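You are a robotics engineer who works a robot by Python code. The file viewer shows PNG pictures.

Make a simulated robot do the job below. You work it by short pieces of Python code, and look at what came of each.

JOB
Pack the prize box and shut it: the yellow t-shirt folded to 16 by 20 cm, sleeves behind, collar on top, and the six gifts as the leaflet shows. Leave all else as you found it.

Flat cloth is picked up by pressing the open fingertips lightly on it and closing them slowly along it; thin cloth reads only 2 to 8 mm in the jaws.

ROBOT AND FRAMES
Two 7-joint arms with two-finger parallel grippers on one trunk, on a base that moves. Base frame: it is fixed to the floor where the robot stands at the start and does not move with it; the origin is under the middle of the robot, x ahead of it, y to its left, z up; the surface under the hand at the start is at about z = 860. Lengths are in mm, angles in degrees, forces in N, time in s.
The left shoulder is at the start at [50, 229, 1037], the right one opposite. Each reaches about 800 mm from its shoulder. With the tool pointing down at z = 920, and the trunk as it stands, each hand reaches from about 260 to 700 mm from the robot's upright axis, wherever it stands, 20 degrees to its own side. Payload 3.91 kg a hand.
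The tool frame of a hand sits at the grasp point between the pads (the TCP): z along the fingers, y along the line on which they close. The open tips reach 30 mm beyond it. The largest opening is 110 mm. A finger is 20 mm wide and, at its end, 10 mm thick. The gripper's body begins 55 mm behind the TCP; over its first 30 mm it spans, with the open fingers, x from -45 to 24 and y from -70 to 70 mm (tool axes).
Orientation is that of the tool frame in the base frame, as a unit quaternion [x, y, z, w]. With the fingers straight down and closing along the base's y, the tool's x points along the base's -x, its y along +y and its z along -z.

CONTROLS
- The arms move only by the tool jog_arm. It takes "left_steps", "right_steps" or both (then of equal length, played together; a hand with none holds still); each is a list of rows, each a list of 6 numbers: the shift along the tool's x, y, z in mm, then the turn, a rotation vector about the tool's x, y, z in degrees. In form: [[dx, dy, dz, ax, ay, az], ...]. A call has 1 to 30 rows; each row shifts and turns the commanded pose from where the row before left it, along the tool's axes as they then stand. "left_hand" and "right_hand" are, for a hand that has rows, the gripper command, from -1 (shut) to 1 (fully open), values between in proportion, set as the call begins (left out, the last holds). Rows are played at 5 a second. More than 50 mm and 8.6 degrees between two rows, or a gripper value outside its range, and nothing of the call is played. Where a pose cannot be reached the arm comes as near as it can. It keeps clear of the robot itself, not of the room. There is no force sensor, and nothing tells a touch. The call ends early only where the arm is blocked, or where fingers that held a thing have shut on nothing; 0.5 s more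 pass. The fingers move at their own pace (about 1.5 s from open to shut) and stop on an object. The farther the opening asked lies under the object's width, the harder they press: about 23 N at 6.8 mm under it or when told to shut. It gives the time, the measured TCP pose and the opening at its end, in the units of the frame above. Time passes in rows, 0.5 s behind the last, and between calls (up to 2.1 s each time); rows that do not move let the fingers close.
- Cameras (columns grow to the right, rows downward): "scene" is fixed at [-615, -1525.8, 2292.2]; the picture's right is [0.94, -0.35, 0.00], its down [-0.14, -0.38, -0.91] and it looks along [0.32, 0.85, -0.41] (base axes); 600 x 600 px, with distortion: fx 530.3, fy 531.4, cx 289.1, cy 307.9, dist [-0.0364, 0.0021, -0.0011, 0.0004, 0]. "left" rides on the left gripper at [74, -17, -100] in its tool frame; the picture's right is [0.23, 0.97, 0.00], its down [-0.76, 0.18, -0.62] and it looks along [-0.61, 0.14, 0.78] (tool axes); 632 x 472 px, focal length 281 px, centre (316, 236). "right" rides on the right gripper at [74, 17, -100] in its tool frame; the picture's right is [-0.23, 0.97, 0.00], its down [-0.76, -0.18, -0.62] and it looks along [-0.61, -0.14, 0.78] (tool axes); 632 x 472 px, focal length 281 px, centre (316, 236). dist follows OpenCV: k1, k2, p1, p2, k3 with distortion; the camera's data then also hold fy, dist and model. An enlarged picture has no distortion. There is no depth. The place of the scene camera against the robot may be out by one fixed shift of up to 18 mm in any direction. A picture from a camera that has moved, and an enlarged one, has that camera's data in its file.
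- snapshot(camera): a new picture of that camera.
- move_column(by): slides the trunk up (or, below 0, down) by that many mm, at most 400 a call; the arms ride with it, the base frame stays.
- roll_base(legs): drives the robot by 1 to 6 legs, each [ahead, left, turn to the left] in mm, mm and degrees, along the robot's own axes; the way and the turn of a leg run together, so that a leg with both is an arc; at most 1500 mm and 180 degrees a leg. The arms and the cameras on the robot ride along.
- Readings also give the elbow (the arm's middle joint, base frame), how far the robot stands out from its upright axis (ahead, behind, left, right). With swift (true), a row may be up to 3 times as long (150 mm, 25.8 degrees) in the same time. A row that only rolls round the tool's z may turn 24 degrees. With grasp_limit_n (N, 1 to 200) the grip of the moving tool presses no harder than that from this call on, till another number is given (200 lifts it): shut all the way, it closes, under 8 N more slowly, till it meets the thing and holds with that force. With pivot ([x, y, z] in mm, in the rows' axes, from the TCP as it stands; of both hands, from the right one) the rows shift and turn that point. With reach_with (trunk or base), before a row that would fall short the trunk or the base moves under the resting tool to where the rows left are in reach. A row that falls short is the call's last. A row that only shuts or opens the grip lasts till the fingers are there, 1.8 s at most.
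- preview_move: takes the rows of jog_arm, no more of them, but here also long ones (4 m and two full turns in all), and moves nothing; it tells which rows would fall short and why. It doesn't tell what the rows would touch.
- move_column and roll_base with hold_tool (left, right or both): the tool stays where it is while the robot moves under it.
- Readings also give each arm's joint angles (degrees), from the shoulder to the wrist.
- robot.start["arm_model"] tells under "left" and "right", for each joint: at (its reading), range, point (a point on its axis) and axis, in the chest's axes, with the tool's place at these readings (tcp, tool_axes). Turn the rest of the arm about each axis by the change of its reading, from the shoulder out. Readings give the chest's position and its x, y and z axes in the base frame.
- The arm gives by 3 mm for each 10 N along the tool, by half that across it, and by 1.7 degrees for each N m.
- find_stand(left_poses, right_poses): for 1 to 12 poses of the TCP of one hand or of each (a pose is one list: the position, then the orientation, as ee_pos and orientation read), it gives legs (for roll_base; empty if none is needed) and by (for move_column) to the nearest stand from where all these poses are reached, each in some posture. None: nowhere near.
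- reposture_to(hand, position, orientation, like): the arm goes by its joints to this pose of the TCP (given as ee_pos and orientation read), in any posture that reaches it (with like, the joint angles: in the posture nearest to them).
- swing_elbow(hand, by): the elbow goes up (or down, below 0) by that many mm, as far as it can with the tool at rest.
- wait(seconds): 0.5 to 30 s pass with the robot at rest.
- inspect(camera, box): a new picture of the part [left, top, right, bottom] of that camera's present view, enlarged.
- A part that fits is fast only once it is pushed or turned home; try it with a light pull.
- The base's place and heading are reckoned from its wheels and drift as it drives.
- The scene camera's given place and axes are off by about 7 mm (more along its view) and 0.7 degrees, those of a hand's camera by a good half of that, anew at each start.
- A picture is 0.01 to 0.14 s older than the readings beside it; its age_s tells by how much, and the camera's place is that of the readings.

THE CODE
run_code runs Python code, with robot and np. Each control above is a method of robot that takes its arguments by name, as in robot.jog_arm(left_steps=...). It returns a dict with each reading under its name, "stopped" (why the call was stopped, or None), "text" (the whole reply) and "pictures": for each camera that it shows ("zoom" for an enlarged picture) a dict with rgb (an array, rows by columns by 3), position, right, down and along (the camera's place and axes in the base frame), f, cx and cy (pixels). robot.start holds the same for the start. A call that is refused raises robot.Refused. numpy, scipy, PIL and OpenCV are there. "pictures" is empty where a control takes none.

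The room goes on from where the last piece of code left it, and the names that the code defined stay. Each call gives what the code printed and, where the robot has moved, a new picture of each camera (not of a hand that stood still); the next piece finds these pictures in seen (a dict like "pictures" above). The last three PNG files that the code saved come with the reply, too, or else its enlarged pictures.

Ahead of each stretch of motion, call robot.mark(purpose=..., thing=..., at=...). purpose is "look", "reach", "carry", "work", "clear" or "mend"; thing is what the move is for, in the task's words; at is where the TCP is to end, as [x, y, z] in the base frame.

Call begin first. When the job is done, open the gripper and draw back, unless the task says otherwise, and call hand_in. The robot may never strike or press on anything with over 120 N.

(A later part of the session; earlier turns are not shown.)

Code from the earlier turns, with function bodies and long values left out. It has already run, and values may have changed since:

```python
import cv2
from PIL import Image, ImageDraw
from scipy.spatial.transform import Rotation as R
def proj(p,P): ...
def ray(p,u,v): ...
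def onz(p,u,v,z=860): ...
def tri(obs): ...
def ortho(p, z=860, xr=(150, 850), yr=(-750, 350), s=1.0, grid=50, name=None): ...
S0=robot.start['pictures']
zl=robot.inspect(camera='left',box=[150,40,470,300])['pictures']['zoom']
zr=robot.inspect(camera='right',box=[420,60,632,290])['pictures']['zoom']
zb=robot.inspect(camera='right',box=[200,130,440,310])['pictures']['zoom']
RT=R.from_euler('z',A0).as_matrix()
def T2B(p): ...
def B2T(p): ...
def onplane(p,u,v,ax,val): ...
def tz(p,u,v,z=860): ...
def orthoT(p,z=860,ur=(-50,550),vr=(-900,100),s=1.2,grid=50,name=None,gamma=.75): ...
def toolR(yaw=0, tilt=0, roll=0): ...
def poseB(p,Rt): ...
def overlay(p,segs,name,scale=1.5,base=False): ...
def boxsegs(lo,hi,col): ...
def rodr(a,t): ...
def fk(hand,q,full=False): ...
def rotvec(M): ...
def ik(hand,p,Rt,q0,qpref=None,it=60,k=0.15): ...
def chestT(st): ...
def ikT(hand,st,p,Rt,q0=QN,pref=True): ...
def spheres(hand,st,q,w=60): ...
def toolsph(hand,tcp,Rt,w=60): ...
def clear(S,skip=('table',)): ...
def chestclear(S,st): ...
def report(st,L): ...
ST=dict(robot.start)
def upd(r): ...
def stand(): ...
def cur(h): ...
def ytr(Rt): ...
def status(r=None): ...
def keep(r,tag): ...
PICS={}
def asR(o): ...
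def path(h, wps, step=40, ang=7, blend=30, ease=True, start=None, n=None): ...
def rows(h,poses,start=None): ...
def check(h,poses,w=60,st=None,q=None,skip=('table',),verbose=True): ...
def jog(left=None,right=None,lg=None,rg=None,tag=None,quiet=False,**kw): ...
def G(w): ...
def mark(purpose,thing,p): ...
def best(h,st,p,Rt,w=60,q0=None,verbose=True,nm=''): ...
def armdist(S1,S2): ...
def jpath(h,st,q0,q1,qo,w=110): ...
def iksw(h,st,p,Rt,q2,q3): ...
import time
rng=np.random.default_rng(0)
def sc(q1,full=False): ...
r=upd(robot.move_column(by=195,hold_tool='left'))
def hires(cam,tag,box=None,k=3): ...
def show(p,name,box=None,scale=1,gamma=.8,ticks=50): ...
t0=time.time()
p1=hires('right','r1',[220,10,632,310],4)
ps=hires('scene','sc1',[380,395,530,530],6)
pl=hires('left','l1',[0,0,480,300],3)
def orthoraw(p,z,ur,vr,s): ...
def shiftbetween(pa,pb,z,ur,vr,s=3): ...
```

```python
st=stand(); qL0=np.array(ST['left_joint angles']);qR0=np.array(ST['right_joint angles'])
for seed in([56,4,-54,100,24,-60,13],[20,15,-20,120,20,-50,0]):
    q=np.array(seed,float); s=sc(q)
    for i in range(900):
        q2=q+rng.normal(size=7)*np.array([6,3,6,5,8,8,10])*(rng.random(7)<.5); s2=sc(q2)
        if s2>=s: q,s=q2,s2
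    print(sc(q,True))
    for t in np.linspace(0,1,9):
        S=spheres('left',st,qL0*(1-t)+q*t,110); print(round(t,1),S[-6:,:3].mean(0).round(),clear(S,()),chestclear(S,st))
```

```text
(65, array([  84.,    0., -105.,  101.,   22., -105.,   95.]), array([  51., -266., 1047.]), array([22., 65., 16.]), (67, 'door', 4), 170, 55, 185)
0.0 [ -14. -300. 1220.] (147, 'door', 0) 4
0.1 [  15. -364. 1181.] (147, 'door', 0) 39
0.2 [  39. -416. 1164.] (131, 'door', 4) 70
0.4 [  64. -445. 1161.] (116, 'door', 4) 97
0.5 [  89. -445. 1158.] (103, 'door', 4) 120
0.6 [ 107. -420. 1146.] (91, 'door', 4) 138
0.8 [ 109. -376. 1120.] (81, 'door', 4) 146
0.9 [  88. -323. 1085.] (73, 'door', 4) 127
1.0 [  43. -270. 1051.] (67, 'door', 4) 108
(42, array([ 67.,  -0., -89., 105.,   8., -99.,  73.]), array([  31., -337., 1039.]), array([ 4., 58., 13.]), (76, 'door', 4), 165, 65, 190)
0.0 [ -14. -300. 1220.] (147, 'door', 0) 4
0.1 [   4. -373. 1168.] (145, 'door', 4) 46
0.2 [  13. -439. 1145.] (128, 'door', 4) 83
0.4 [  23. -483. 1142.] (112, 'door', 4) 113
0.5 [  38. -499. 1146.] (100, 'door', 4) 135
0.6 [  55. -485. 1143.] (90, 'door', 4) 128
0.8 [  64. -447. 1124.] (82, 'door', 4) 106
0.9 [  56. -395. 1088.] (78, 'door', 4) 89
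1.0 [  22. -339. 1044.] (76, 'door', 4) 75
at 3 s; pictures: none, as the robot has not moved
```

```python
def repost(h,q,tag=None):
    c,Rc=chestT(stand()); p,Rt=fk(h,q); p=Rc@p+c; Rt=Rc@Rt; P=poseB(p,Rt)
    r=upd(robot.reposture_to(hand=h,position=[float(x) for x in P[:3]],orientation=[float(x) for x in P[3:]],like=[float(x) for x in q])); status(r); return r
q=np.array([80,1,-98,101,22,-103,88.]); print(sc(q,True))
q=np.array([84,0,-105,101,22,-105,95.]); print(sc(q,True))
mark('reach','sand timer (ready posture)',(51,-266,1047))
r=repost('left',q); print(r['text'])
```

```text
(57, array([  80.,    1.,  -98.,  101.,   22., -103.,   88.]), array([  50., -280., 1043.]), array([17., 58., 15.]), (63, 'door', 4), 165, 58, 191)
(65, array([  84.,    0., -105.,  101.,   22., -105.,   95.]), array([  49., -266., 1041.]), array([22., 64., 16.]), (67, 'door', 4), 171, 55, 185)
left [  49.  -265.9 1041.5] ytr [21.9 63.9 16.3] w 109.9 q [  81    1 -102  101   18 -106   91] elbow [-154.  -60. 1177.]
right [  40.  -657.1 1411. ] ytr [18.6 -0.   0. ] w 109.9 q [  -4  136   27   75  -46  116 -172] elbow [-202. -765. 1459.]
stand [-421.2 -377.1   18.7 1231.5] t 8.2
clock: 8.2
left_ee_pos: [481.2, -45.6, 1041.5]
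left_orientation: [0.052, 0.842, 0.135, 0.52]
left_gripper_width: 109.9
left_joint angles: [80.7, 0.8, -101.9, 101.1, 18.2, -106.3, 91.3]
left_elbow: [355.1, 214.0, 1177.0]
right_ee_pos: [347.2, -413.2, 1411.0]
right_orientation: [0.001, 1.0, 0.0, 0.0]
right_gripper_width: 109.9
right_joint angles: [-3.9, 136.0, 26.8, 74.8, -45.9, 115.6, -171.5]
right_elbow: [83.1, -438.0, 1459.0]
trunk travel left (down, up): [-452.0, 51.0]
robot x, y, heading: [-4.8, -1.8, 0.2]
stands out: [510.0, 300.0, 300.0, 510.0]
chest position: [0.1, -0.1, 1231.5]
chest axes: [[1.0, 0.0, 0.0], [0.0, 1.0, 0.0001], [0.0, -0.0001, 1.0]]
at 8 s; pictures: scene, left
```

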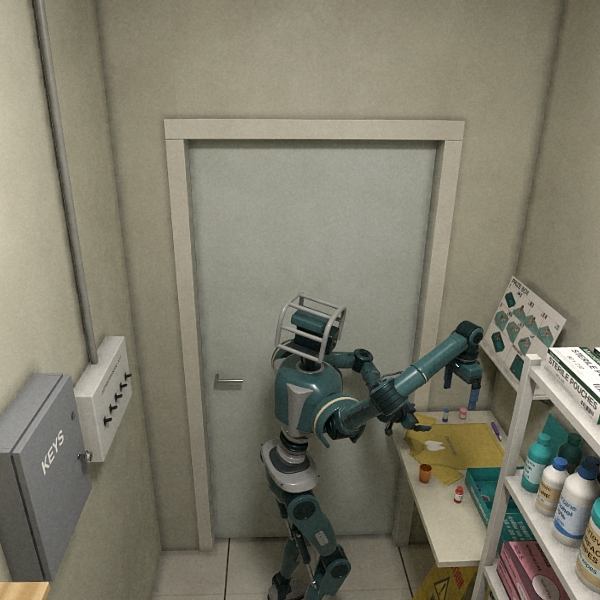

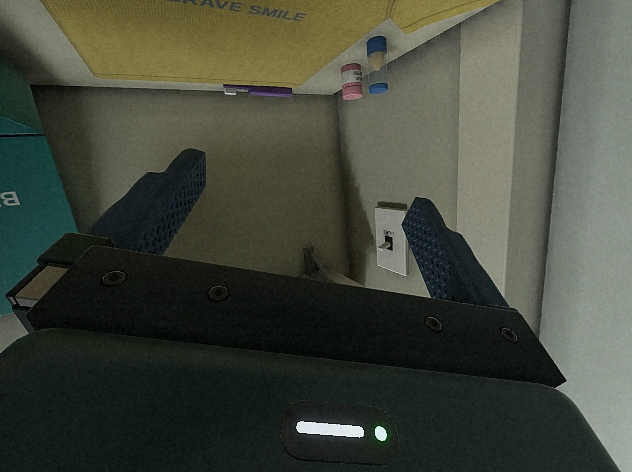

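```python
pl2=hires('left','l2',[0,0,632,320],3); show(pl2,'a.png',ticks=100)
st=stand(); p,Rt=cur('left')
for q2,q3 in[(0,-100),(0,-70),(0,-40),(0,0)]:
    q,e=iksw('left',st,p,Rt,q2,q3); S=spheres('left',st,q); print(q.round(),round(e),S[4,:3].round(),chestclear(S,st))
for P,o in[((-40,-130,1020),(10,45)),((0,-150,1030),(0,40))]:
    ps_=path('left',[(P,o)]); q=check('left',ps_,110); print(spheres('left',st,q)[4].round())
    best('left',st,P,toolR(*o),110)
```

```text
[  47.   -1.  -72.  101.  -20. -106.   55.] 0 [-220.  -93. 1026.] 86
[  37.   -5.  -64.  101.  -31. -101.   45.] 0 [-249. -124.  993.] 44
[ 29. -10. -56. 101. -40. -95.  37.] 0 [-277. -159.  972.] -1
[ 23. -14. -52. 101. -46. -90.  32.] 0 [-297. -187.  963.] -34
left rows 6 clear (-65, 'door', 4, 3) ikerr 0.0 chest 101 margin 10 q_end [ 79.  44. -96. 132.  30. -80.  86.]
[-292.  121. 1185.   65.]
           l [ 12   2 -23 132  -5 -98  13] err 0 elbow [-371. -116.  932.] (117, 'door', 15) chest 29 margin 12
left rows 6 clear (-65, 'door', 4, 3) ikerr 0.0 chest 110 margin 12 q_end [ 82.  40. -92. 122.  43. -71.  71.]
[-272.  110. 1195.   65.]
           l [  22    0  -23  122    5 -103    9] err 0 elbow [-318. -108.  951.] (111, 'door', 4) chest 35 margin 12
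at 8 s; pictures: a.png
```

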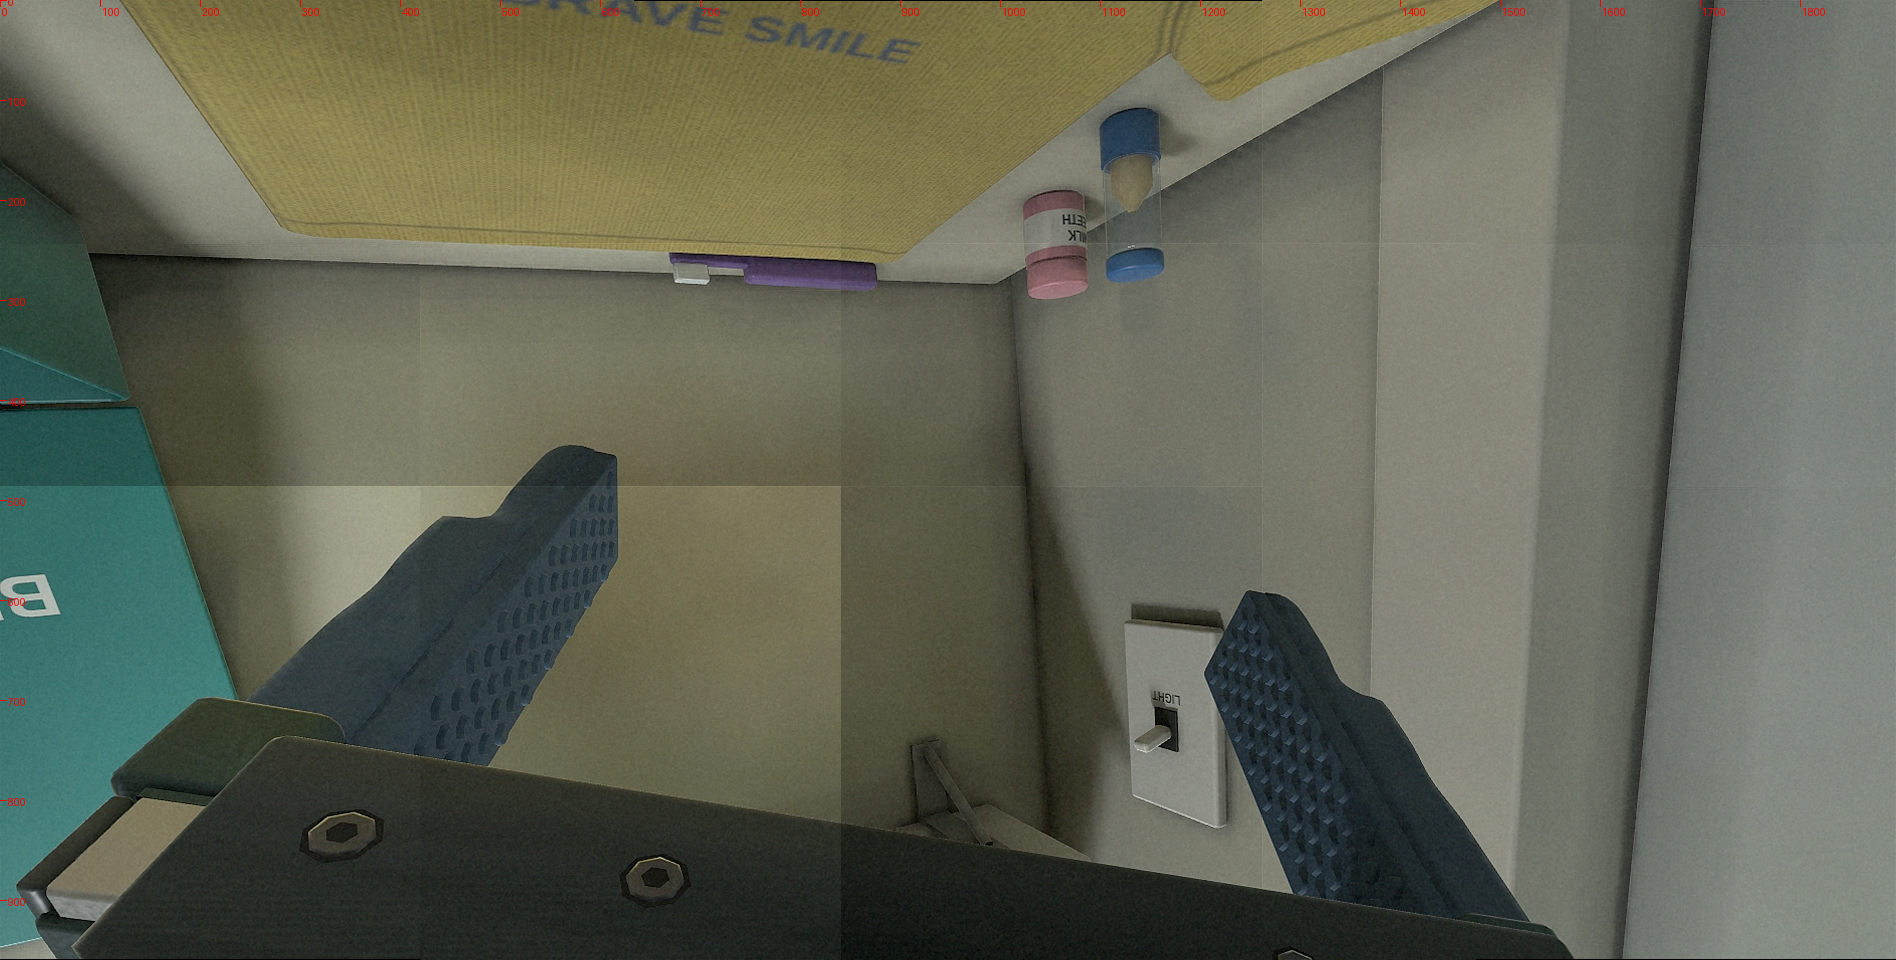

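```python
qL0=np.array(ST['left_joint angles']);qR0=np.array(ST['right_joint angles'])
qL=np.array([20,2,-22,124,5,-102,10.]); print(jpath('left',st,qL0,qL,qR0), (chestT(st)[1]@fk('left',qL)[0]+chestT(st)[0]).round())
for p,o in[((10,-460,1010),(15,20)),((-10,-470,1020),(20,20)),((10,-470,1000),(20,25))]:
  for q2,q3 in[(15,0),(35,-20),(50,-45)]:
    q1,e=iksw('right',st,p,toolR(*o),q2,q3); print('R',p,q1.round(),round(e),jpath('right',st,qR0,q1,qL),spheres('right',st,q1)[4].round())
```

```text
((64, 'door', 4), 266, 43, 60) [ -10. -138. 1022.]
R (10, -460, 1010) [  29.   42.  -30.  135.   44. -113.   56.] 0 ((40, 'shelf', 10), 148, 111, 218) [-115. -725. 1031.   65.]
R (10, -460, 1010) [  34.   48.  -37.  135.   48. -108.   61.] 0 ((42, 'shelf', 10), 148, 111, 212) [-102. -744. 1060.   65.]
R (10, -460, 1010) [  41.   53.  -45.  135.   52. -103.   66.] 0 ((43, 'shelf', 10), 148, 111, 207) [ -91. -758. 1090.   65.]
R (-10, -470, 1020) [  28.   46.  -28.  140.   49. -112.   54.] 0 ((51, 'shelf', 10), 159, 97, 207) [-119. -745. 1042.   65.]
R (-10, -470, 1020) [  32.   51.  -34.  140.   52. -107.   59.] 0 ((53, 'shelf', 10), 159, 97, 202) [-109. -761. 1069.   65.]
R (-10, -470, 1020) [  39.   56.  -42.  140.   55. -102.   63.] 0 ((54, 'shelf', 10), 159, 97, 197) [-100. -774. 1098.   65.]
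R (10, -470, 1000) [  16.   37.  -19.  138.   34. -111.   41.] 0 ((44, 'shelf', 10), 162, 111, 207) [-159. -721.  995.   65.]
R (10, -470, 1000) [  21.   46.  -26.  138.   40. -105.   49.] 0 ((48, 'shelf', 10), 162, 111, 201) [-140. -752. 1030.   65.]
R (10, -470, 1000) [ 29.  54. -36. 138.  45. -98.  57.] 0 ((50, 'shelf', 10), 162, 111, 194) [-122. -775. 1072.   65.]
at 8 s; pictures: none, as the robot has not moved
```

```python
mark('reach','sand timer (ready posture, elbow down)',(-10,-138,1022))
r=repost('left',qL)
mark('reach','cup',(10,-470,1000))
qR,e=iksw('right',st,(10,-470,1000),toolR(20,25),50,-45)
r=repost('right',qR)
```

```text
STOPPED: stopped (left hand): the arm was blocked; the commanded pose is now the measured one
left [   6.6 -189.8 1017.7] ytr [ 5.3 38.9  1.3] w 109.9 q [ 54  25 -66 118  28 -94  60] elbow [-258.   40. 1069.]
right [  39.9 -657.4 1411. ] ytr [18.6 -0.   0. ] w 109.9 q [  -4  136   27   75  -46  116 -172] elbow [-202. -765. 1459.]
stand [-421.4 -377.2   18.7 1231.8] t 10.1
left [   7.1 -189.8 1017.5] ytr [ 5.3 38.9  1.3] w 109.9 q [ 54  25 -66 118  27 -94  60] elbow [-258.   40. 1069.]
right [   9.4 -470.3  999.6] ytr [20.1 25.3  0.1] w 109.9 q [ 29  55 -37 138  44 -97  57] elbow [-122. -777. 1074.]
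stand [-421.3 -377.1   18.7 1231.9] t 15.2
at 15 s; pictures: scene, right, left
```

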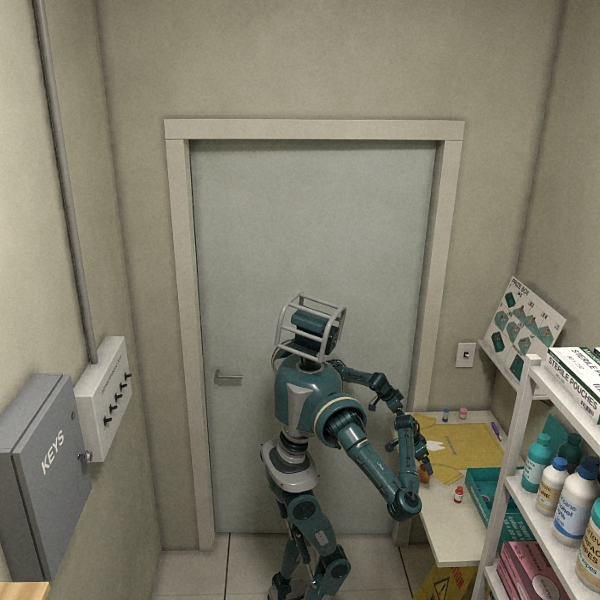

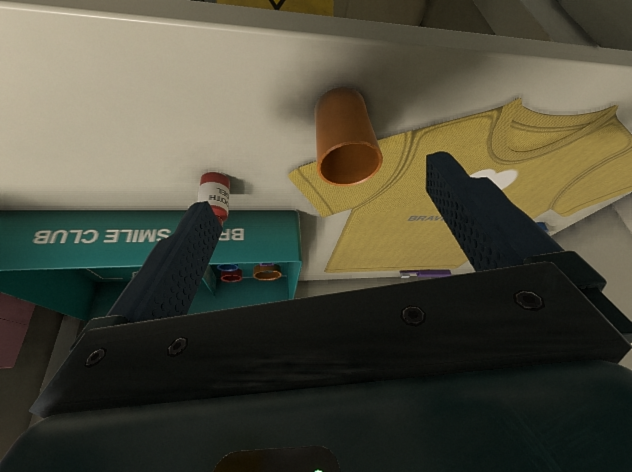

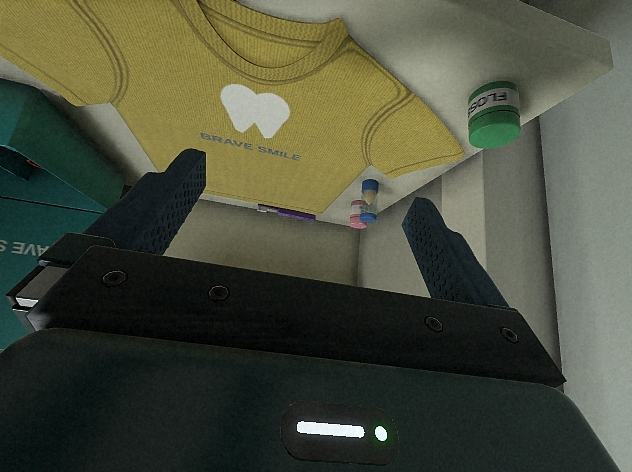

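```python
sn=robot.snapshot(camera='scene')['pictures']['scene']
a=S0['scene']['rgb'];b=sn['rgb']
d=np.abs(cv2.GaussianBlur(a,(0,0),1).astype(float)-cv2.GaussianBlur(b,(0,0),1)).max(2)
im=np.hstack([a[100:600,150:480],b[100:600,150:480],np.dstack([np.clip(d[100:600,150:480]*6,0,255).astype('u1')]*3)])
Image.fromarray(im).resize((1980,1000),Image.LANCZOS).save('a.png')
zd=robot.inspect(camera='scene',box=[160,330,430,600])['pictures']['zoom']; Image.fromarray(zd['rgb']).save('b.png')
zd2=robot.inspect(camera='scene',box=[310,330,430,450])['pictures']['zoom']; Image.fromarray(zd2['rgb']).save('c.png')
```

```text
at 15 s; pictures: a.png, b.png, c.png
```

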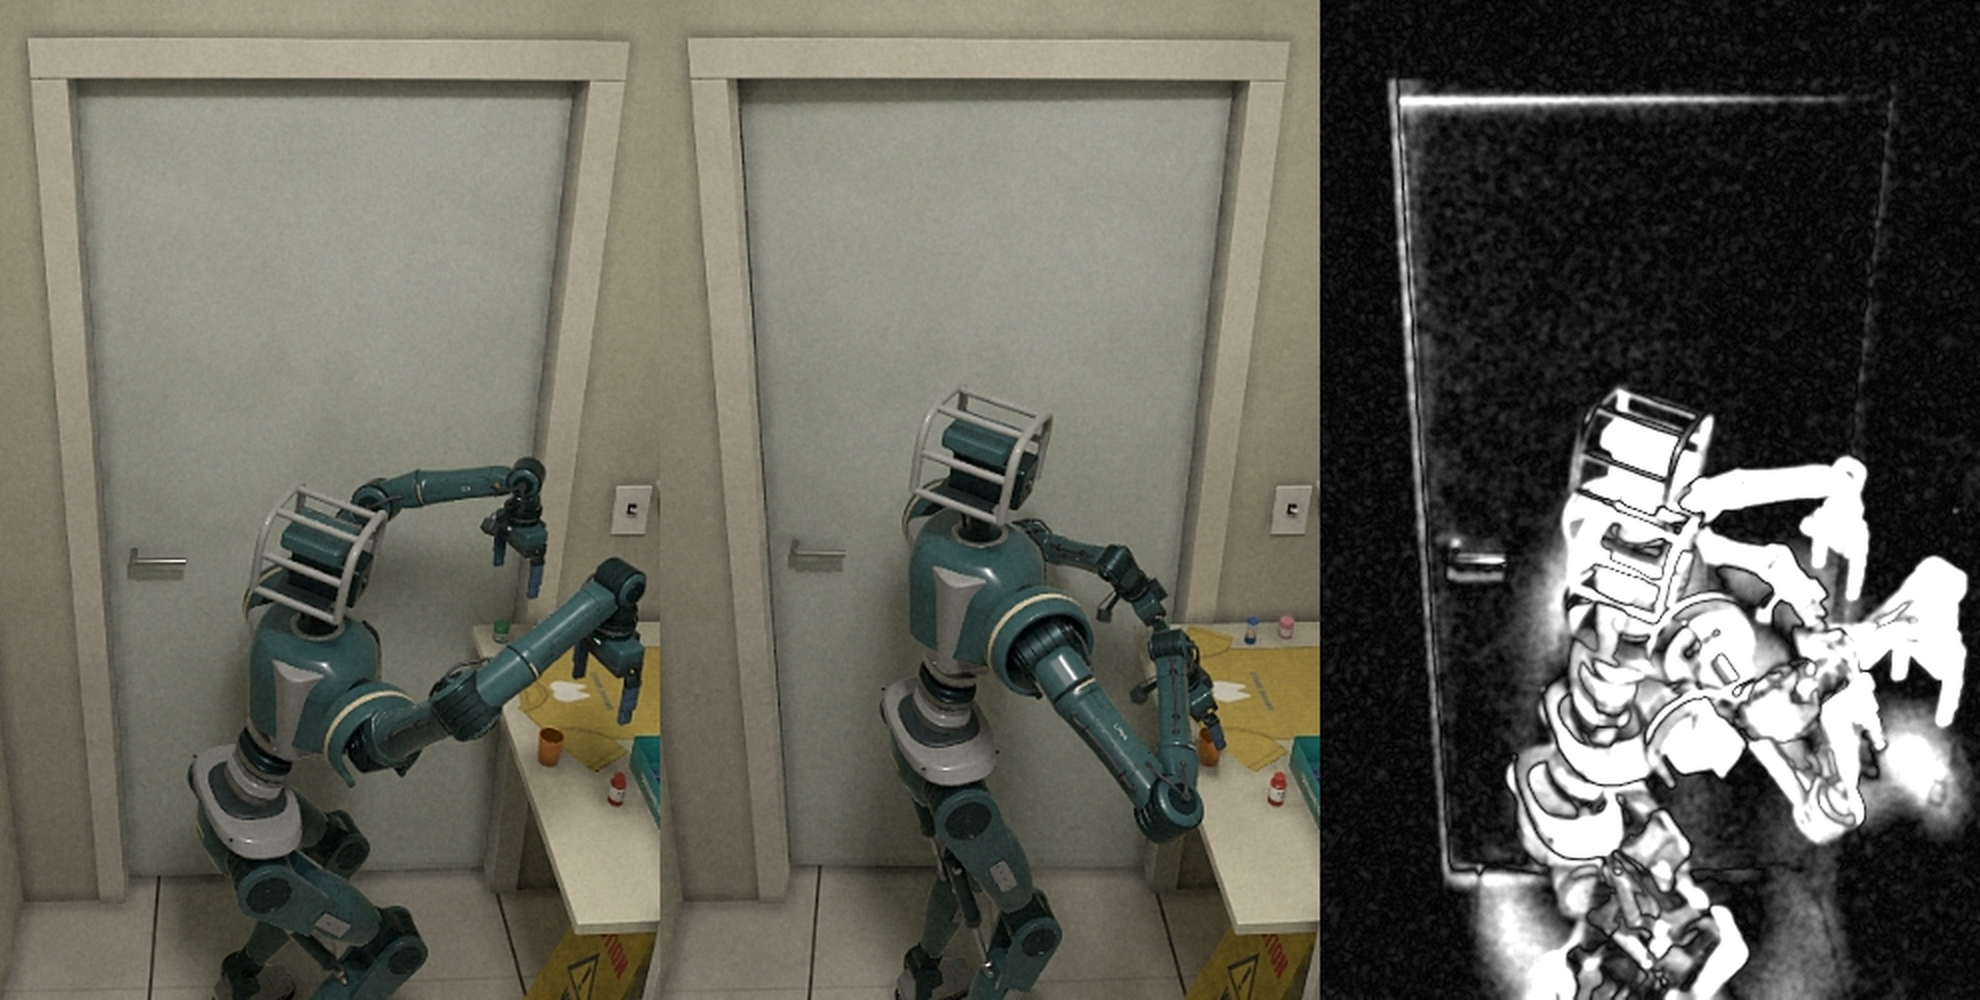

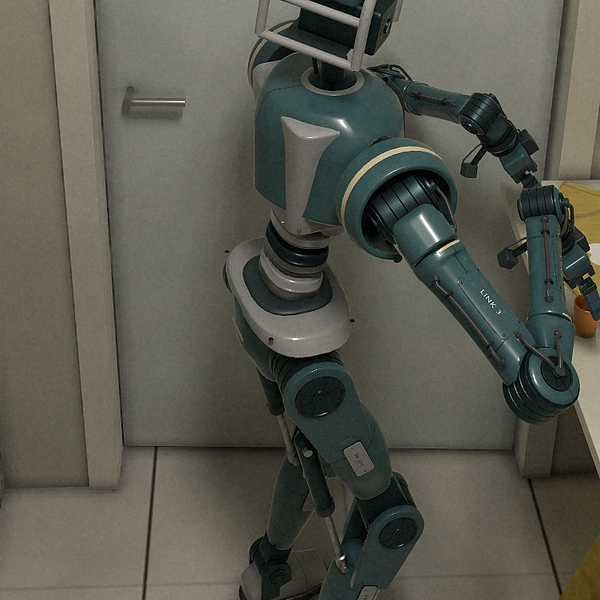

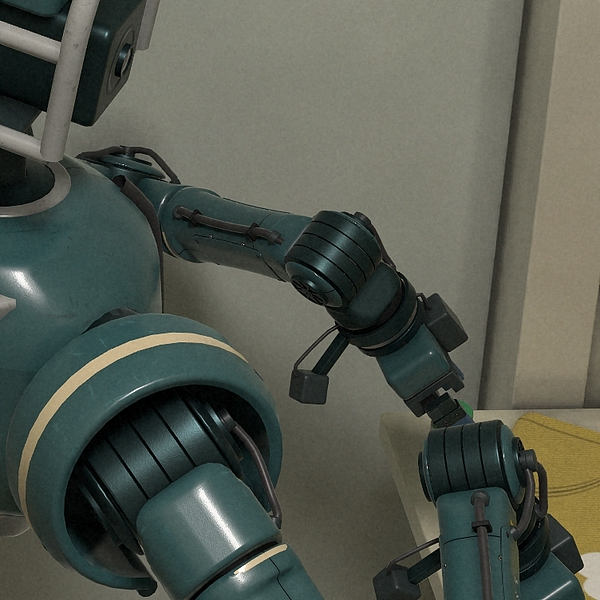

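```python
mark('mend','left elbow away from the door',cur('left')[0])
r=upd(robot.swing_elbow(hand='left',by=-105)); status(r)
zd=robot.inspect(camera='scene',box=[160,330,430,600])['pictures']['zoom']; Image.fromarray(zd['rgb']).save('b.png')
```

```text
left [   7.2 -189.3 1017.1] ytr [ 5.3 38.9  1.1] w 109.9 q [  27    4  -37  118    2 -103   26] elbow [-301.  -86.  964.]
right [   9.8 -470.1  999.7] ytr [20.3 25.3  0.1] w 109.9 q [ 29  55 -37 138  44 -97  57] elbow [-122. -777. 1074.]
stand [-421.2 -376.7   18.7 1232. ] t 16.6
at 17 s; pictures: scene, b.png
```

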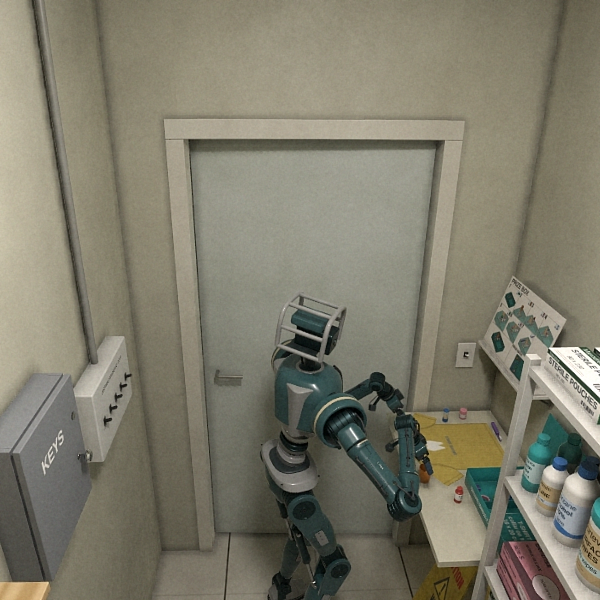

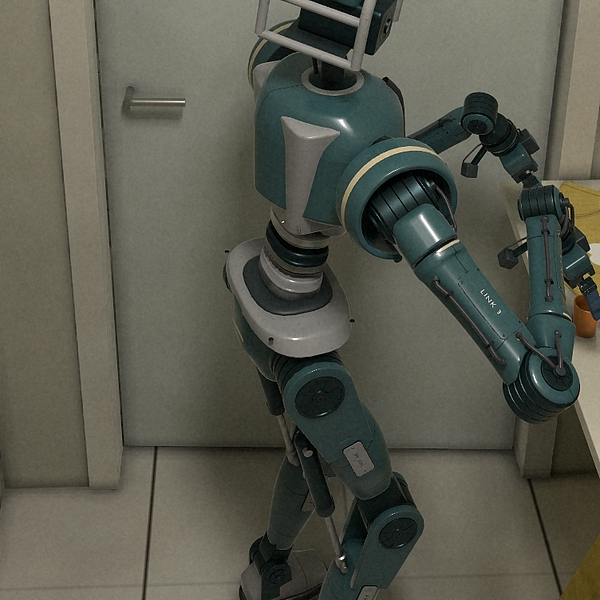

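```python
pr2=hires('right','r2',[0,0,632,320],3); pl3=hires('left','l3',[0,0,632,320],3)
show(pr2,'a.png',ticks=100);show(pl3,'b.png',ticks=100)
zg=robot.inspect(camera='scene',box=[355,360,455,490])['pictures']['zoom']
segs=[]
for h in('left','right'):
    p,Rt=cur(h)
    for z in(30,0,-55,-85,-135,-190): segs.append(([p+Rt@[-100,0,z],p+Rt@[100,0,z]],'yellow'))
    for x in(-100,-50,0,50,100): segs.append(([p+Rt@[x,0,30],p+Rt@[x,0,-190]],'red'))
overlay(zg,segs,'c.png',scale=2)
```

```text
at 17 s; pictures: a.png, b.png, c.png
```

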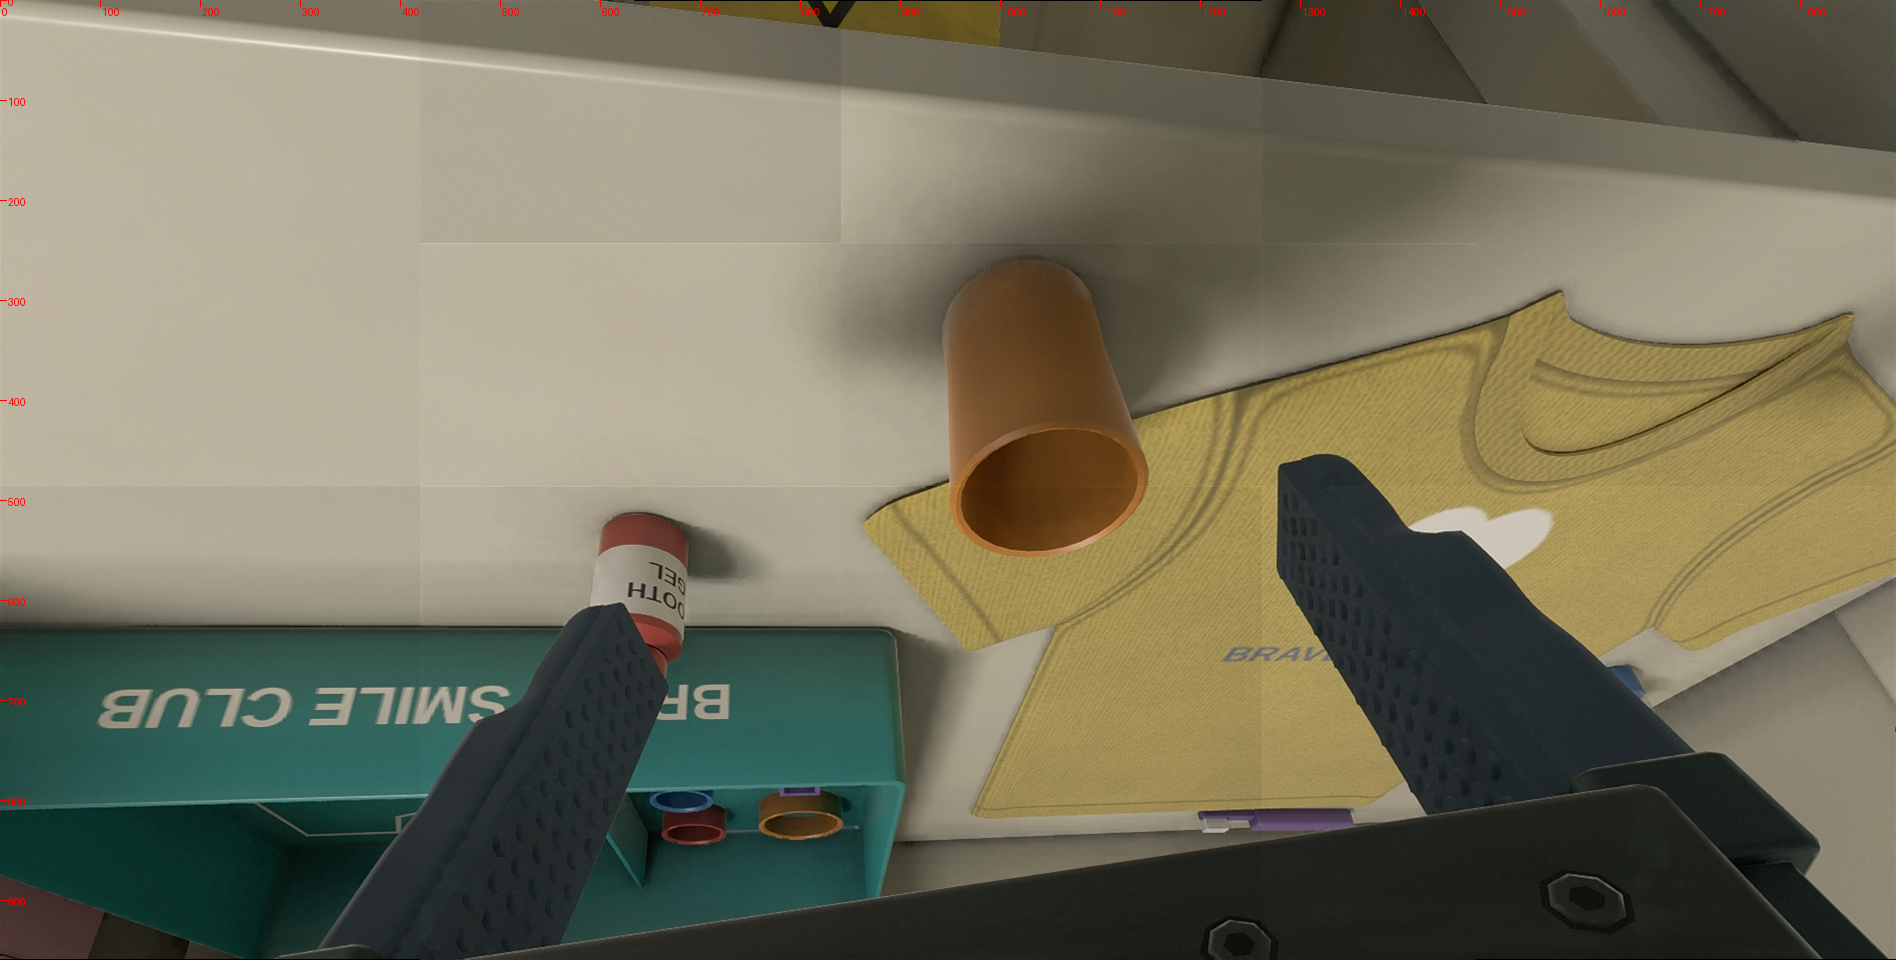

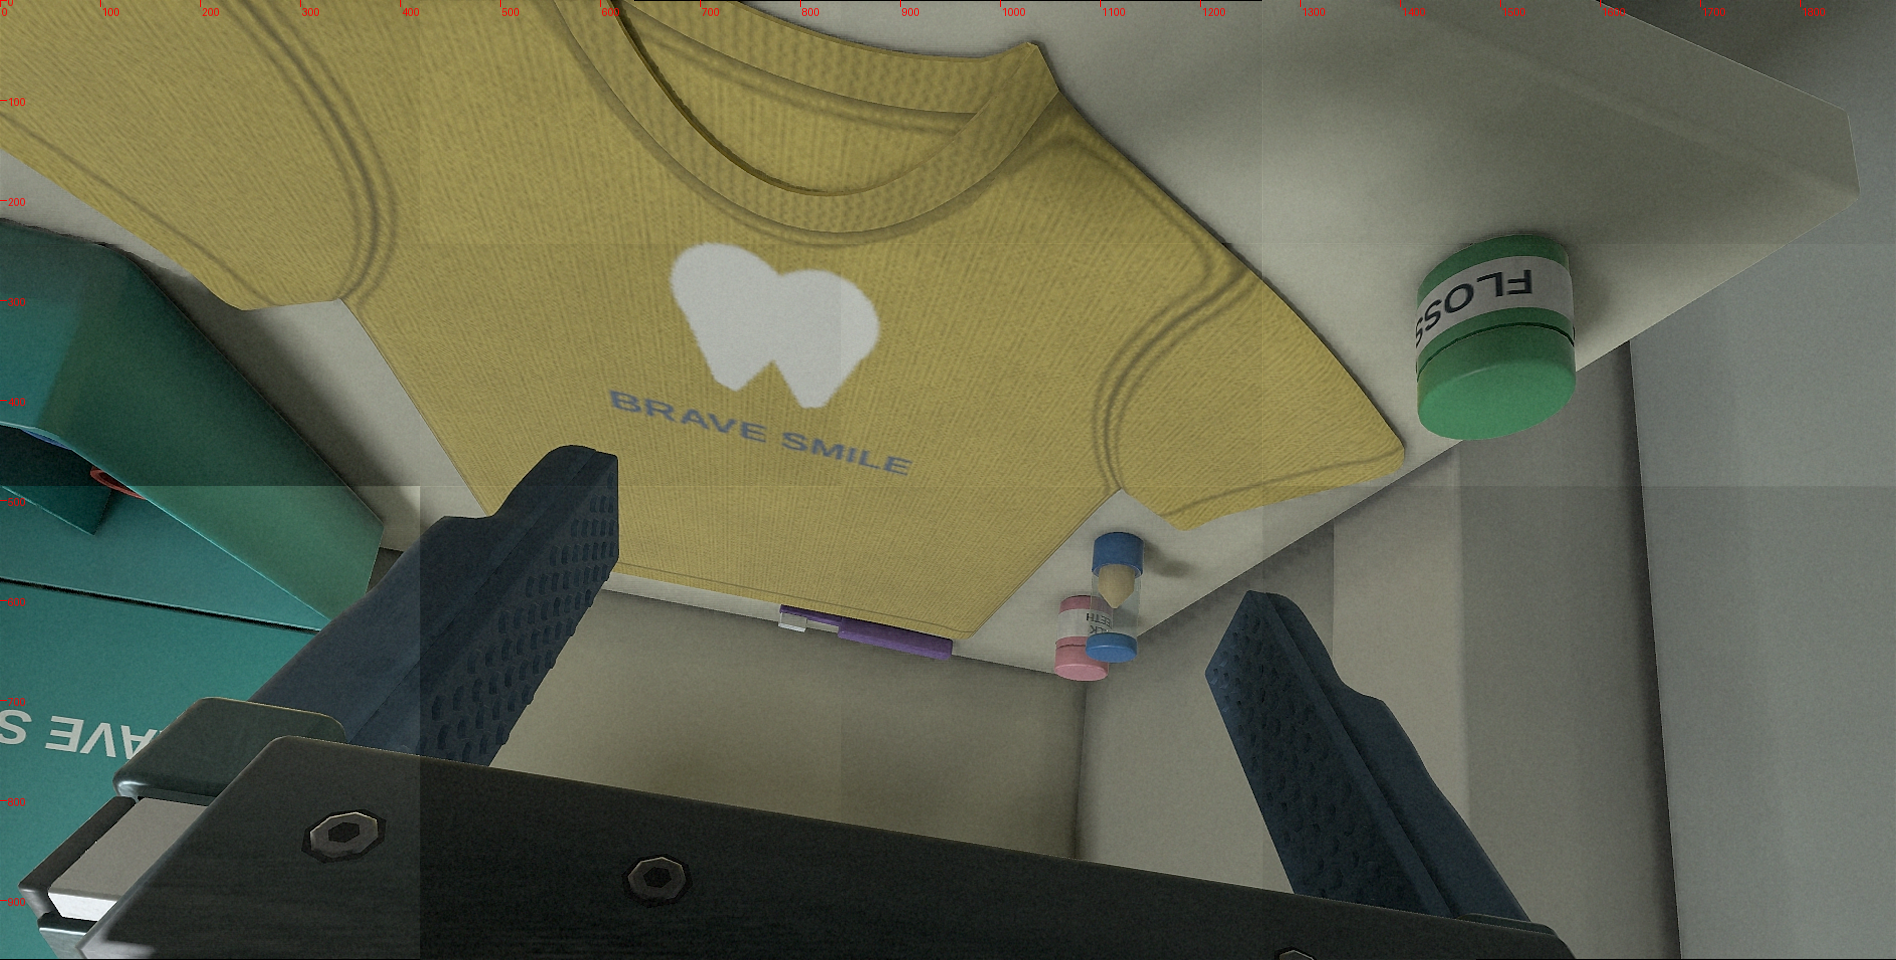

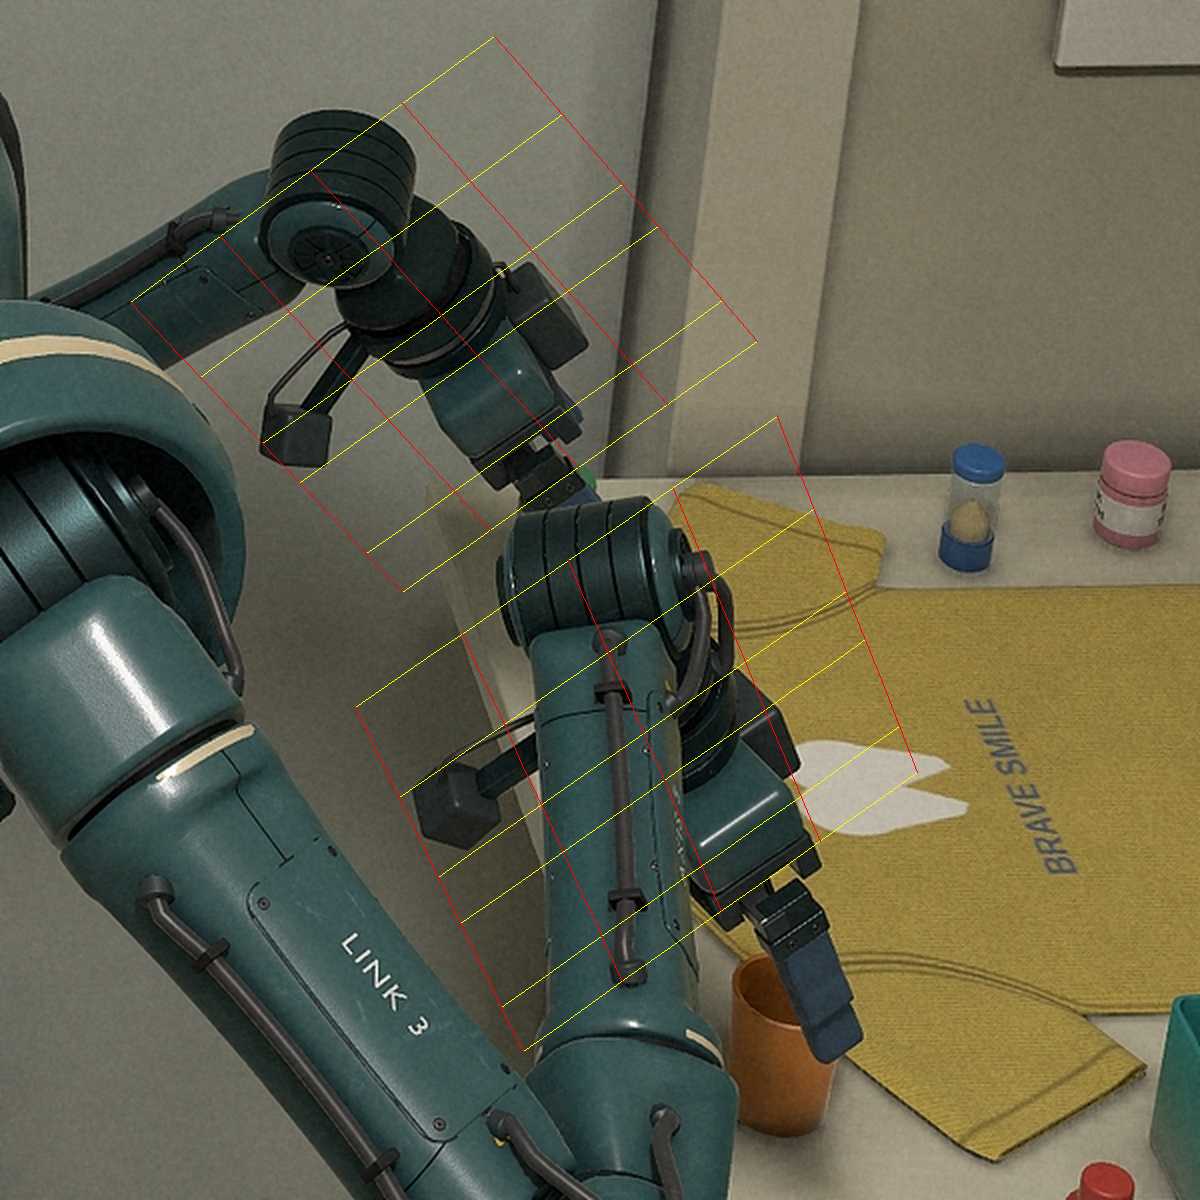

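```python
def camtool(p):
    Rb=RT@p['Rt']; t=T2B(p['tcp'])
    return Rb.T@(p['position']-t), Rb.T@np.array([p['right'],p['down'],p['along']]).T
for k in('r1','r2','l1','l2','l3'):
    c,M=camtool(PICS[k]); print(k,c.round(2),M.T.round(4).tolist())
for p in(pr2,pl3):
    for y in(55,-55):
        for x in(10,-10): print(p['tag'],x,y,proj(p,T2B(p['tcp']+p['Rt']@[x,y,30]))[0].round(1))
zf=[robot.inspect(camera=c,box=b)['pictures']['zoom'] for c,b in[('right',[400,130,505,209]),('right',[150,180,255,259]),('left',[140,130,245,209]),('left',[380,180,485,259])]]
ims=[]
for z,h in zip(zf,['right','right','left','left']):
    p,Rt=cur(h); segs=[]
    for y in(55,-55): segs.append(([p+Rt@v for v in np.array([[10,y,-20],[10,y,30],[-10,y,30],[-10,y,-20]])],'red')); segs.append(([p+Rt@v for v in np.array([[10,y,30],[10,y*65/55,30],[10,y*65/55,10]])],'red'))
    z2_=dict(z); z2_['rgb']=np.clip(255*(z['rgb']/255.)**.6,0,255).astype('u1'); overlay(z2_,segs,'t.png',1); ims.append(np.array(Image.open('t.png')))
Image.fromarray(np.vstack([np.hstack(ims[:2]),np.hstack(ims[2:])])).save('a.png')
import os; os.remove('t.png')
```

```text
r1 [  74.54   17.45 -100.  ] [[-0.2261, 0.9742, -0.0014], [-0.762, -0.1777, -0.6229], [-0.607, -0.1397, 0.7824]]
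r2 [  74.19   17.62 -100.61] [[-0.2264, 0.974, -0.0008], [-0.7616, -0.1775, -0.6232], [-0.6072, -0.1404, 0.7821]]
l1 [ 74.81 -16.75 -99.75] [[0.2279, 0.9737, -0.001], [-0.7607, 0.1773, -0.6244], [-0.6079, 0.1429, 0.7811]]
l2 [  74.63  -17.13 -100.99] [[0.2263, 0.9741, -0.0017], [-0.761, 0.1758, -0.6246], [-0.6081, 0.1427, 0.781]]
l3 [  74.58  -17.15 -100.52] [[0.2274, 0.9738, -0.0025], [-0.762, 0.1762, -0.6232], [-0.6064, 0.1436, 0.782]]
r2 10 55 [[1262.8  464.7]]
r2 -10 55 [[1262.8  571.4]]
r2 10 -55 [[634.  598.3]]
r2 -10 -55 [[680.6 684.9]]
l3 10 55 [[1254.6  599.5]]
l3 -10 55 [[1208.4  685.9]]
l3 10 -55 [[625.6 466.7]]
l3 -10 -55 [[626.1 573.3]]
at 17 s; pictures: a.png
```

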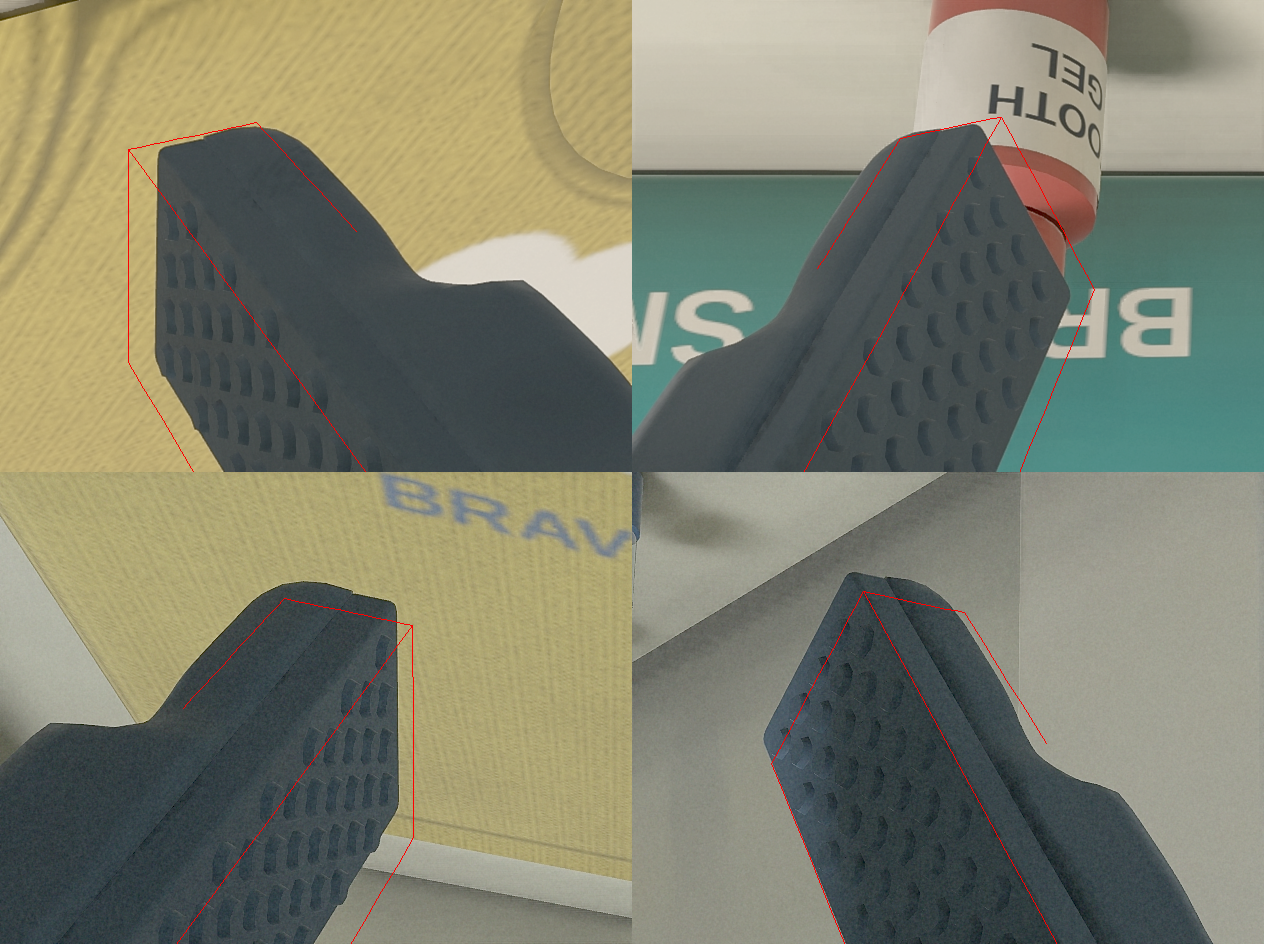

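```python
from scipy.optimize import least_squares
def addz(z,tag,h,tcp=None,Rt=None):
    p=dict(z); p['cx']-=.5;p['cy']-=.5; p['hand']=h;p['tag']=tag
    p['tcp'],p['Rt']=cur(h) if tcp is None else (tcp,Rt); PICS[tag]=p
for i,h in enumerate(['right','right','left','left']): addz(zf[i],'f%d'%i,h)
addz(zr,'zr','right',PICS['s0_r']['tcp'],PICS['s0_r']['Rt']);addz(zb,'zb','right',PICS['s0_r']['tcp'],PICS['s0_r']['Rt']);addz(zl,'zl','left',PICS['s0_l']['tcp'],PICS['s0_l']['Rt'])
NOM={}
for h,ks in(('right',('r1','r2')),('left',('l1','l2','l3'))):
    s=1 if h=='right' else -1
    NOM[h]=(np.mean([camtool(PICS[k])[0] for k in ks],0),R.from_matrix(np.array([camtool(PICS[k])[1] for k in ks])).mean().as_matrix())
FING=[('f0',(10,55,30),(160,149)),('f0',(-10,55,30),(156,365)),('f1',(10,-55,30),(346,122)),('f1',(-10,-55,30),(440,295)),
      ('f2',(10,-55,30),(397,129)),('f2',(-10,-55,30),(399,336)),('f3',(10,55,30),(218,98)),('f3',(-10,55,30),(131,268))]
OBS={'r1':dict(colR=(1126,261),colL=(1315,281),slRo=(704,438),slRi=(752,587),armR=(818,566),hemR=(714,879),armL=(1305,611),slLi=(1352,642),nt=(1129,458),nb=(1091,538),orange=(570,838),red=(475,843),blue=(487,775),cup=(856,303),timer=(1350,733),pink=(1280,837),redtop=(577,483)),
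'r2':dict(colR=(1563,291),colL=(1855,313),slRo=(864,521),slRi=(969,651),armR=(1056,627),hemR=(972,816),armL=(1653,628),slLi=(1690,651),nt=(1486,521),cup=(1049,490),orange=(801,823),red=(694,832),blue=(681,800)),
'l3':dict(colL=(1036,42),slRi=(240,311),armR=(341,299),armL=(1122,489),slLi=(1187,531),nt=(779,274),nb=(774,360),hemL=(968,640),timer=(1112,651),pink=(1082,671)),
'l2':dict(armL=(1170,53),slLi=(1220,102),hemR=(283,233),hemL=(895,262),timer=(1135,268),pink=(1058,289)),
'zl':dict(colR=(309,129),colL=(410,190),slRo=(49,118),hemR=(68,389),armL=(389,360),slLi=(407,384),nt=(306,246),nb=(285,283),cup=(101,58),timer=(385,430)),
'zr':dict(colR=(503,78),slRo=(202,194),hemR=(193,451),armL=(594,299),nt=(493,204),nb=(457,257),cup=(326,113),redtop=(118,231),orange=(103,430),red=(42,432),blue=(50,394)),
'zb':dict(orange=(458,367),red=(381,370),blue=(391,321),redtop=(478,112))}
GRP={'zr':'s0r','zb':'s0r'}
EXT={'left':np.zeros(6),'right':np.zeros(6)}
def camT(p,ext=None,dp=None):
    h=p['hand']; e=EXT[h] if ext is None else ext; c,M=NOM[h]; c=c+e[:3]; M=R.from_rotvec(np.radians(e[3:])).as_matrix()@M
    t,Rt=p['tcp'],p['Rt']
    if dp is not None: t=t+dp[:3]; Rt=R.from_rotvec(np.radians(dp[3:])).as_matrix()@Rt
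    return t+Rt@c,Rt@M
def pj(p,X,cam):
    x=(np.atleast_2d(X)-cam[0])@cam[1]; return np.c_[p['cx']+p['f']*x[:,0]/x[:,2],p['cy']+p['f']*x[:,1]/x[:,2]]
def fixed(p,dp=None):
    c,M=camT(p,None,dp); q=dict(p); q['position']=T2B(c); M=RT@M; q['right'],q['down'],q['along']=M[:,0],M[:,1],M[:,2]; return q
def BA(OBS,sp=1.5,sr=.2,loose={}):
    global LM,DP
    names=sorted({n for v in OBS.values() for n in v if sum(n in w for w in OBS.values())>1}); gs=sorted({GRP.get(k,k) for k in OBS})
    X0=[B2T(tri([(fixed(PICS[k]),*OBS[k][n]) for k in OBS if n in OBS[k]])[0]) for n in names]
    def un(x): return {'left':x[:6],'right':x[6:12]},dict(zip(gs,x[12:12+6*len(gs)].reshape(-1,6))),dict(zip(names,x[12+6*len(gs):].reshape(-1,3)))
    def res(x,v=False):
        E,D,L=un(x); r=[]
        for h in E: r+=list(E[h][:3]/3.5)+list(E[h][3:]/.35)
        for g in D: r+=list(D[g][:3]/(sp*loose.get(g,1)))+list(D[g][3:]/(sr*loose.get(g,1)))
        for k,P,uv in FING:
            p=PICS[k]; e=(pj(p,p['tcp']+p['Rt']@P,camT(p,E[p['hand']]))[0]-uv); r+=list(e/p['f']*1690/3)
            if v: print(k,P,e.round(1))
        for k,o in OBS.items():
            p=PICS[k]; ns=[n for n in o if n in L]; e=pj(p,np.array([L[n] for n in ns]),camT(p,E[p['hand']],D[GRP.get(k,k)]))-np.array([o[n] for n in ns]); r+=list(e.ravel()/1.5)
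            if v: print(k,'rms',np.sqrt((e**2).mean()).round(1),{n:x.round(0).tolist() for n,x in zip(ns,e) if abs(x).max()>3},D[GRP.get(k,k)].round(2))
        return np.array(r)
    s=least_squares(res,np.r_[EXT['left'],EXT['right'],np.zeros(6*len(gs)),np.ravel(X0)],loss='soft_l1',f_scale=2)
    res(s.x,True); E,DP,LM=un(s.x); EXT.update(E); print({h:E[h].round(2) for h in E})
    for n in LM: print(n,LM[n].round(1))
BA(OBS)
```

```text
f0 (10, 55, 30) [-0.3 -1.1]
f0 (-10, 55, 30) [-1.1  3.3]
f1 (10, -55, 30) [-0.8 -3.8]
f1 (-10, -55, 30) [2.8 1.2]
f2 (10, -55, 30) [-0.5 -1.2]
f2 (-10, -55, 30) [0.7 6. ]
f3 (10, 55, 30) [ 1.8 -3.6]
f3 (-10, 55, 30) [-2.1  0.4]
r1 rms 0.6 {} [-0.52 -0.1  -0.51  0.13 -0.02  0.04]
r2 rms 1.1 {} [-0.46 -1.47  0.89 -0.38  0.07  0.03]
l3 rms 0.8 {} [ 0.42 -2.99 -0.96  0.12 -0.03 -0.81]
l2 rms 0.5 {} [-0.39  0.51 -1.35  0.14  0.33 -0.01]
zl rms 1.3 {} [ 0.47  3.27  0.69  0.31 -0.06  0.42]
zr rms 1.1 {} [ 0.48  0.86  1.2  -0.01 -0.26  0.06]
zb rms 0.3 {} [ 0.48  0.86  1.2  -0.01 -0.26  0.06]
{'left': array([-1.02,  1.74, -0.95,  0.03, -0.16,  0.15]), 'right': array([-1.59, -0.69,  5.65,  0.19, -0.5 , -0.3 ])}
armL [196.6 -81.3 869. ]
armR [ 199.7 -382.8  868.5]
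blue [ 352.1 -555.9  884.2]
colL [  30.4 -183.2  865.9]
colR [  31.8 -282.5  864.7]
cup [  54.8 -432.3  921.4]
hemL [431.4 -82.7 872.8]
hemR [ 428.8 -379.1  874.1]
nb [ 168.1 -231.7  868.9]
nt [ 122.9 -233.   868.7]
orange [ 396.5 -491.6  884.6]
pink [331.7 -37.7 910.3]
red [ 407.3 -555.   884.1]
redtop [ 149.5 -545.1  923.5]
slLi [213.  -41.8 872.4]
slRi [ 213.9 -419.2  873.7]
slRo [ 136.9 -468.9  865.6]
timer [247.2 -57.2 923.7]
at 17 s; pictures: none, as the robot has not moved
```

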